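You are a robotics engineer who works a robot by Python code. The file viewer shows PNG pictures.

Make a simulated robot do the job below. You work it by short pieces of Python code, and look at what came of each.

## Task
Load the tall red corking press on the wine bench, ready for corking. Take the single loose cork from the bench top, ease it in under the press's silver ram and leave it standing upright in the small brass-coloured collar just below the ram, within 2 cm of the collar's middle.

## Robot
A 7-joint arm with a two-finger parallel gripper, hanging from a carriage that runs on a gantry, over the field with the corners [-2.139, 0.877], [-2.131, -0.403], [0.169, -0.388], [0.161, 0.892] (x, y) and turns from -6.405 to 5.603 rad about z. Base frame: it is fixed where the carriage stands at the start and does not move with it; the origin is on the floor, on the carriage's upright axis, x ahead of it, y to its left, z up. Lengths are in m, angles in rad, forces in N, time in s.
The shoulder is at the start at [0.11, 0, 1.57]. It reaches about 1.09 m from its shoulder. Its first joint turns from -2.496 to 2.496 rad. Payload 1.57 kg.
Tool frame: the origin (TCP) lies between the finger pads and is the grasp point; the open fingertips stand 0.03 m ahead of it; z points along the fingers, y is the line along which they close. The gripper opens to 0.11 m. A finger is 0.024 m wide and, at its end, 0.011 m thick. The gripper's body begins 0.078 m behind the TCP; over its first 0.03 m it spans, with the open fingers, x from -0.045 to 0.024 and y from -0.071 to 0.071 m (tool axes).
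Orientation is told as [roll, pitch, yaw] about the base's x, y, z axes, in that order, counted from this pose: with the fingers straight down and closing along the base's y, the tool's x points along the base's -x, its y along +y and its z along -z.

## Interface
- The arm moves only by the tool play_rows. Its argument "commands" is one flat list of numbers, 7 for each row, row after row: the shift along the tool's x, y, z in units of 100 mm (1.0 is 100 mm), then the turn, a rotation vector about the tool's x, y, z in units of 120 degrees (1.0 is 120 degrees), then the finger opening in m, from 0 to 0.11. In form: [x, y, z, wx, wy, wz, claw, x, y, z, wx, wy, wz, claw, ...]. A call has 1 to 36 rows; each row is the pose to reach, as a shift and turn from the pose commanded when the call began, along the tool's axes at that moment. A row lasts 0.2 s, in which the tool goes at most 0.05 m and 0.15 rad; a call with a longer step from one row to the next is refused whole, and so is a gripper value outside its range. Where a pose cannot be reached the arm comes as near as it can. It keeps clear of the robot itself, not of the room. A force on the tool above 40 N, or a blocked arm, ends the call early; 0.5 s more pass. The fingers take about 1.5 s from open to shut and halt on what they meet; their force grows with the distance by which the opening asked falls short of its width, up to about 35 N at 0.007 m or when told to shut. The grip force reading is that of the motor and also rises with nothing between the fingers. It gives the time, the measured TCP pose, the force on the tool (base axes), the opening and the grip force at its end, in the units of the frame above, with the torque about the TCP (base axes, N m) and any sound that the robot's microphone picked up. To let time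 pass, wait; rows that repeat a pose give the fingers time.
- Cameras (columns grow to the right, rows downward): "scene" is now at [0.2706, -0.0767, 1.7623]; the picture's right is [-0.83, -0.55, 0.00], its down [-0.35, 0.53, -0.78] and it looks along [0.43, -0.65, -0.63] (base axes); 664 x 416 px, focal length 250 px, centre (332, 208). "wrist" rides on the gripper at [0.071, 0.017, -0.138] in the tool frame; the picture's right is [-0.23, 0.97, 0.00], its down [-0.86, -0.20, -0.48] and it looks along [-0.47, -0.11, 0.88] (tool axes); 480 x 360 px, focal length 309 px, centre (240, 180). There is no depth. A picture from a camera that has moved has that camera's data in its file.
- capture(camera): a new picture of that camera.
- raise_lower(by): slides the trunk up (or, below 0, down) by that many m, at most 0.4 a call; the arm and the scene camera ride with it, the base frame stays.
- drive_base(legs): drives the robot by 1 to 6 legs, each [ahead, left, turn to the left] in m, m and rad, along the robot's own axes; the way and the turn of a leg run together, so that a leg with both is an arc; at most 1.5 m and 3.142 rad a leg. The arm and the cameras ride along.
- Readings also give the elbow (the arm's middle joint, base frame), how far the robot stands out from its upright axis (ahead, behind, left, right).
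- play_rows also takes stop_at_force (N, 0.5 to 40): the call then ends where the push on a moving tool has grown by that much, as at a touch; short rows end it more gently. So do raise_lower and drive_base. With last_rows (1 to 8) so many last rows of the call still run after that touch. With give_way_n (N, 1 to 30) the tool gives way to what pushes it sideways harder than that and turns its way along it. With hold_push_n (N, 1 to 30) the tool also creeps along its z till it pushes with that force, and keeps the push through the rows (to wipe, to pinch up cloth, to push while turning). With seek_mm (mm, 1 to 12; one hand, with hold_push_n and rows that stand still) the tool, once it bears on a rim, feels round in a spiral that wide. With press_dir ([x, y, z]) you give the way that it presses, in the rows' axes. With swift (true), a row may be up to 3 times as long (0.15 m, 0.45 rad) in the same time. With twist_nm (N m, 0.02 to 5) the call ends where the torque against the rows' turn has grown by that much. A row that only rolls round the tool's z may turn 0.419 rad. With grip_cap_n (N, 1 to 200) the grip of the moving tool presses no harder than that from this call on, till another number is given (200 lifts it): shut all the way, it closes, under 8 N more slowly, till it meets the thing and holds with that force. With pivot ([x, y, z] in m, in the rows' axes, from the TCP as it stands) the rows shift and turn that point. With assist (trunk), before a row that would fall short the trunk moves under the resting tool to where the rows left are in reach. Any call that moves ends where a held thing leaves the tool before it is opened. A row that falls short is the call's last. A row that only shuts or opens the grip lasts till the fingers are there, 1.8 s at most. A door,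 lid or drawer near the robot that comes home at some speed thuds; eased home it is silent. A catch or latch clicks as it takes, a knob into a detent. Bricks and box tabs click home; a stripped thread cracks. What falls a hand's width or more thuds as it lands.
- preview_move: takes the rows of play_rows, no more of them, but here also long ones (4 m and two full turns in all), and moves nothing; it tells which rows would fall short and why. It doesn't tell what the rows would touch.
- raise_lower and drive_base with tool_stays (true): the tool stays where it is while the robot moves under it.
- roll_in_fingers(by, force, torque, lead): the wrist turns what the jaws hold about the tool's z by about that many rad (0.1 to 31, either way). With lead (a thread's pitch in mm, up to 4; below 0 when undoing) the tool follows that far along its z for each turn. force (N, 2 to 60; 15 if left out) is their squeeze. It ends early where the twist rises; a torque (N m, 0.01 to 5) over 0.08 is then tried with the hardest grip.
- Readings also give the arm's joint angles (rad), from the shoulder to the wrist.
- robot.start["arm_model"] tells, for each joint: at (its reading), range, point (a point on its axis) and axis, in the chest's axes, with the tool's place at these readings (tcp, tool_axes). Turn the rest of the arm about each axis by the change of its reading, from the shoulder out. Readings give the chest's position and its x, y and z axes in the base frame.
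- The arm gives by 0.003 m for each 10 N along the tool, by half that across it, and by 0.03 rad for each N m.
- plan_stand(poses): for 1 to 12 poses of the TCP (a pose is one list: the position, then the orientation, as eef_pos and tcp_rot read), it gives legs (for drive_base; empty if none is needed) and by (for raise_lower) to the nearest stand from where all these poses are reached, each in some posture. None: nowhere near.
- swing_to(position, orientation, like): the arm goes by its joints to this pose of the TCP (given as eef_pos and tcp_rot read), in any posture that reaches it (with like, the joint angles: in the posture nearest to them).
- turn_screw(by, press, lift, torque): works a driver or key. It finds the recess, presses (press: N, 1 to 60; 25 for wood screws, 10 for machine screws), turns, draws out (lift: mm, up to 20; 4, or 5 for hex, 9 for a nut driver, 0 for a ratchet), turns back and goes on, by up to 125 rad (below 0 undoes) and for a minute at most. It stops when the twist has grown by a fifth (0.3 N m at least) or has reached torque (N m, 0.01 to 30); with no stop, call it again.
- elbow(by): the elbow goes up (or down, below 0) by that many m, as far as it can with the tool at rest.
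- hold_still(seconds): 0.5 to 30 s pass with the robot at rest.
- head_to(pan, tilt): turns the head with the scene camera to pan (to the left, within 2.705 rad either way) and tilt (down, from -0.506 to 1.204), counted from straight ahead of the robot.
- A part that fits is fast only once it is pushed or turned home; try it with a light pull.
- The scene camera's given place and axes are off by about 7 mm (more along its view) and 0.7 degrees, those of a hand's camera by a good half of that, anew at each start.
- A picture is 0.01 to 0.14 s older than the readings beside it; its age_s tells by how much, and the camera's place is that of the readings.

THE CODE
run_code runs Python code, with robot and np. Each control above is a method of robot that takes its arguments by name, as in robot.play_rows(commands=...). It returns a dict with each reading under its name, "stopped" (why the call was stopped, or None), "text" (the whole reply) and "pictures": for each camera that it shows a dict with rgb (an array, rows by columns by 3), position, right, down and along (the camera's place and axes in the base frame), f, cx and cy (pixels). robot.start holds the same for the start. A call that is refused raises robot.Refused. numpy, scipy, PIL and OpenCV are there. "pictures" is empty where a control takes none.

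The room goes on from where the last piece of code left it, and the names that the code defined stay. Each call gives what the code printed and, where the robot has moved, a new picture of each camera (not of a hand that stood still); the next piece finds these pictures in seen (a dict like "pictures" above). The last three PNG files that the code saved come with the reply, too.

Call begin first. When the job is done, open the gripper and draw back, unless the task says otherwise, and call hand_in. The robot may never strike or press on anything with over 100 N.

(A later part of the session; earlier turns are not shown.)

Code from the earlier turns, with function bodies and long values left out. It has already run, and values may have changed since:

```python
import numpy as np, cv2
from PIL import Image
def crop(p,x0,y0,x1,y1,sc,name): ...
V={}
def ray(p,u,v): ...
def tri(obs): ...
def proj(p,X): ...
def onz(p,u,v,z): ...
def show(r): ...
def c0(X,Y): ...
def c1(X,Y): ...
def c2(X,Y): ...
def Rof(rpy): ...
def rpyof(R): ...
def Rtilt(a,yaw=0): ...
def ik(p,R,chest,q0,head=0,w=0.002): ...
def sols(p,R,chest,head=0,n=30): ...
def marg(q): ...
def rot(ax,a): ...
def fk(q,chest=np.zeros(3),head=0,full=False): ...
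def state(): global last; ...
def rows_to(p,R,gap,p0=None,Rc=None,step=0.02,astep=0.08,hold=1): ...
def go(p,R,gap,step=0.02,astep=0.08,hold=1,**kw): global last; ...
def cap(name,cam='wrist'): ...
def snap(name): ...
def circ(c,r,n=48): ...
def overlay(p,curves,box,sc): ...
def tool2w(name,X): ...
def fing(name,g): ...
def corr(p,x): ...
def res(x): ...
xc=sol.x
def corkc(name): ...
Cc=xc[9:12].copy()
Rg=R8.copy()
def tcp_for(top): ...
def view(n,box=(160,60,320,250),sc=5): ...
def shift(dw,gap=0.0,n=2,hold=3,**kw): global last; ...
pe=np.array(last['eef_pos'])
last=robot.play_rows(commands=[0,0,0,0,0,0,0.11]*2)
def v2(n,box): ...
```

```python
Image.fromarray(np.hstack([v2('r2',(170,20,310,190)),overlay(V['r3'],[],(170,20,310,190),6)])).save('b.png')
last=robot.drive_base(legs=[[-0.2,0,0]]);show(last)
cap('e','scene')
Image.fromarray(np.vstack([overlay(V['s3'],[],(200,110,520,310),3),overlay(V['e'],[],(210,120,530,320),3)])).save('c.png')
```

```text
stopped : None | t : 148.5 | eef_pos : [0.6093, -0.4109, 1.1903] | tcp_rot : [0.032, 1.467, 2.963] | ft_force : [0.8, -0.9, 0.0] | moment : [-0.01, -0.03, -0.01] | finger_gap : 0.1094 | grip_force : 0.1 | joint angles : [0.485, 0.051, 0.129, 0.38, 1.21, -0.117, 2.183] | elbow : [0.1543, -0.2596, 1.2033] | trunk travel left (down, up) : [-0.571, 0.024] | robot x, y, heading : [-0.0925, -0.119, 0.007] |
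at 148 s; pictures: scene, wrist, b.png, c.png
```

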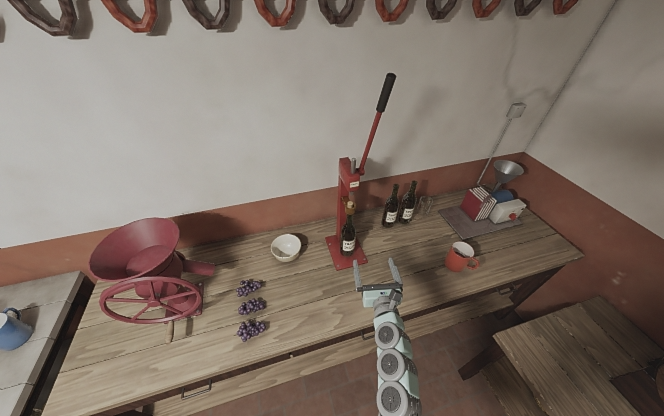

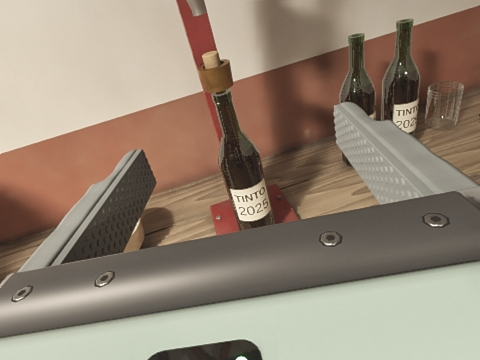

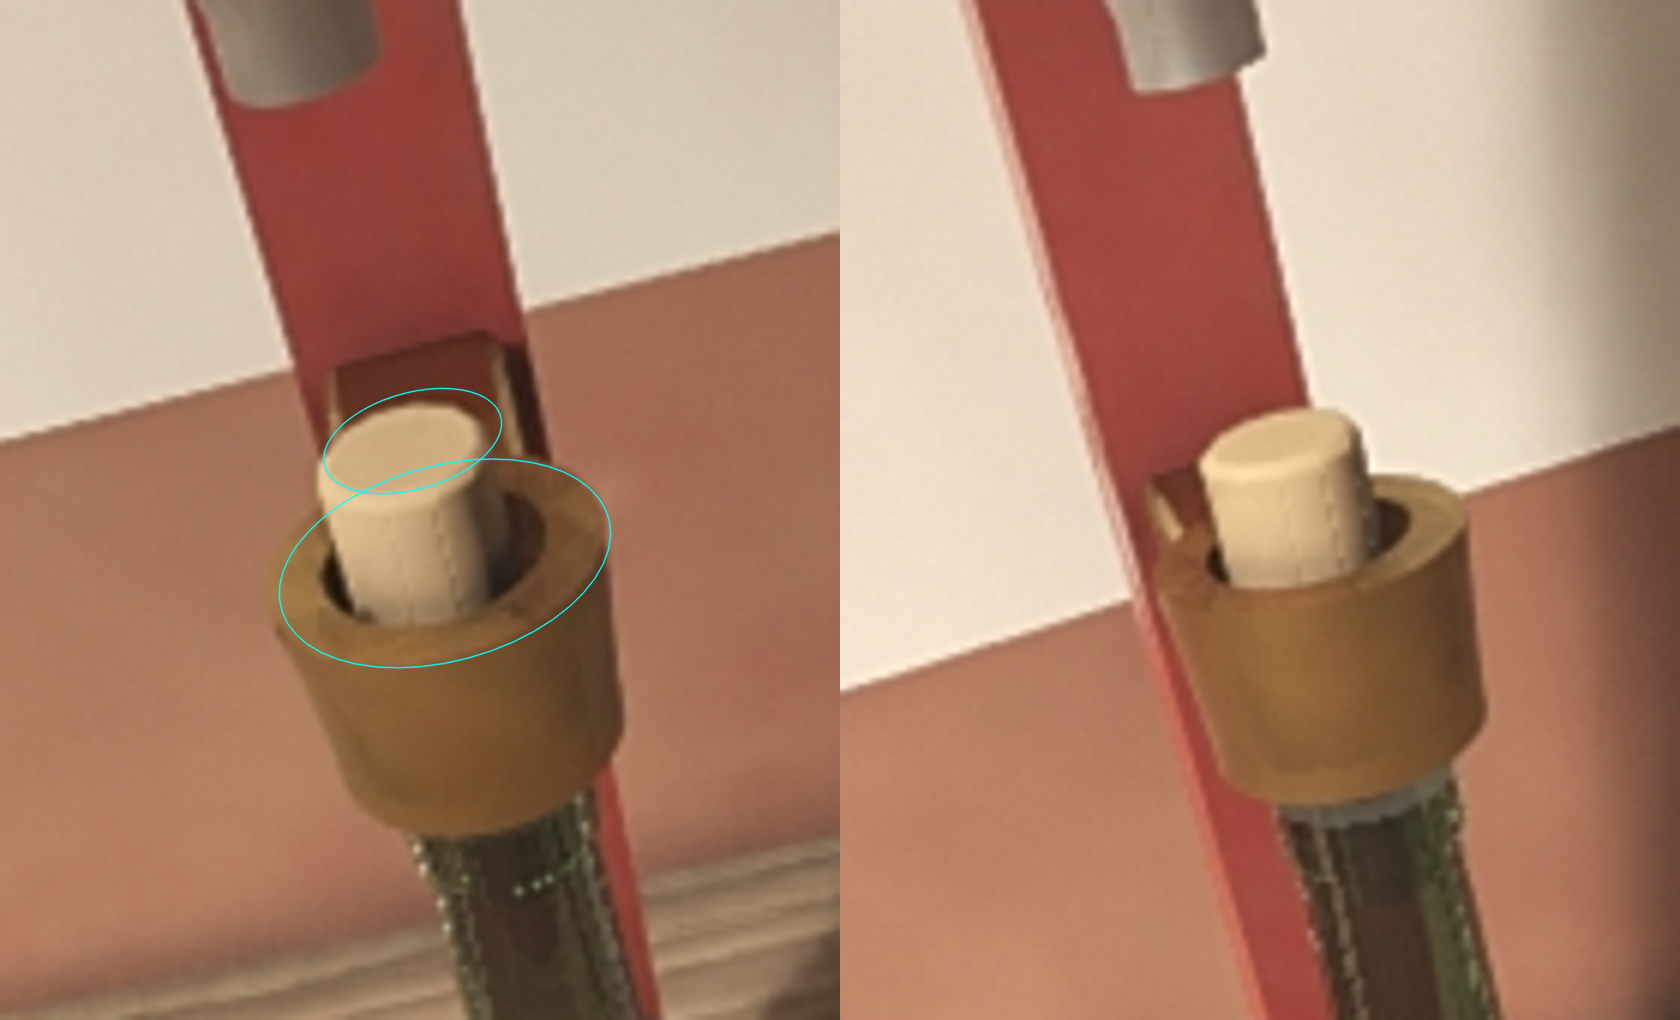

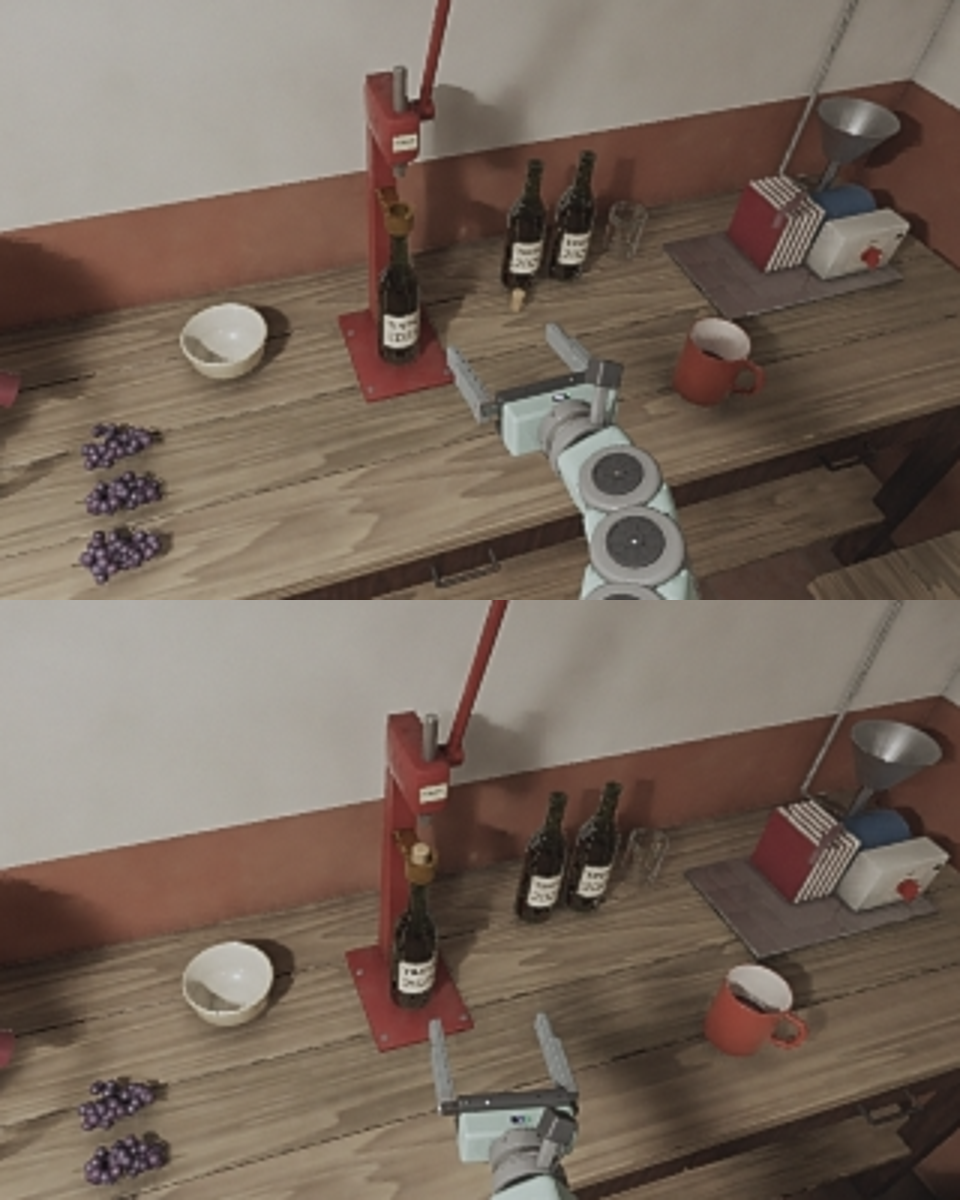

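Request:
hand_in()

```text
Handed in.
```

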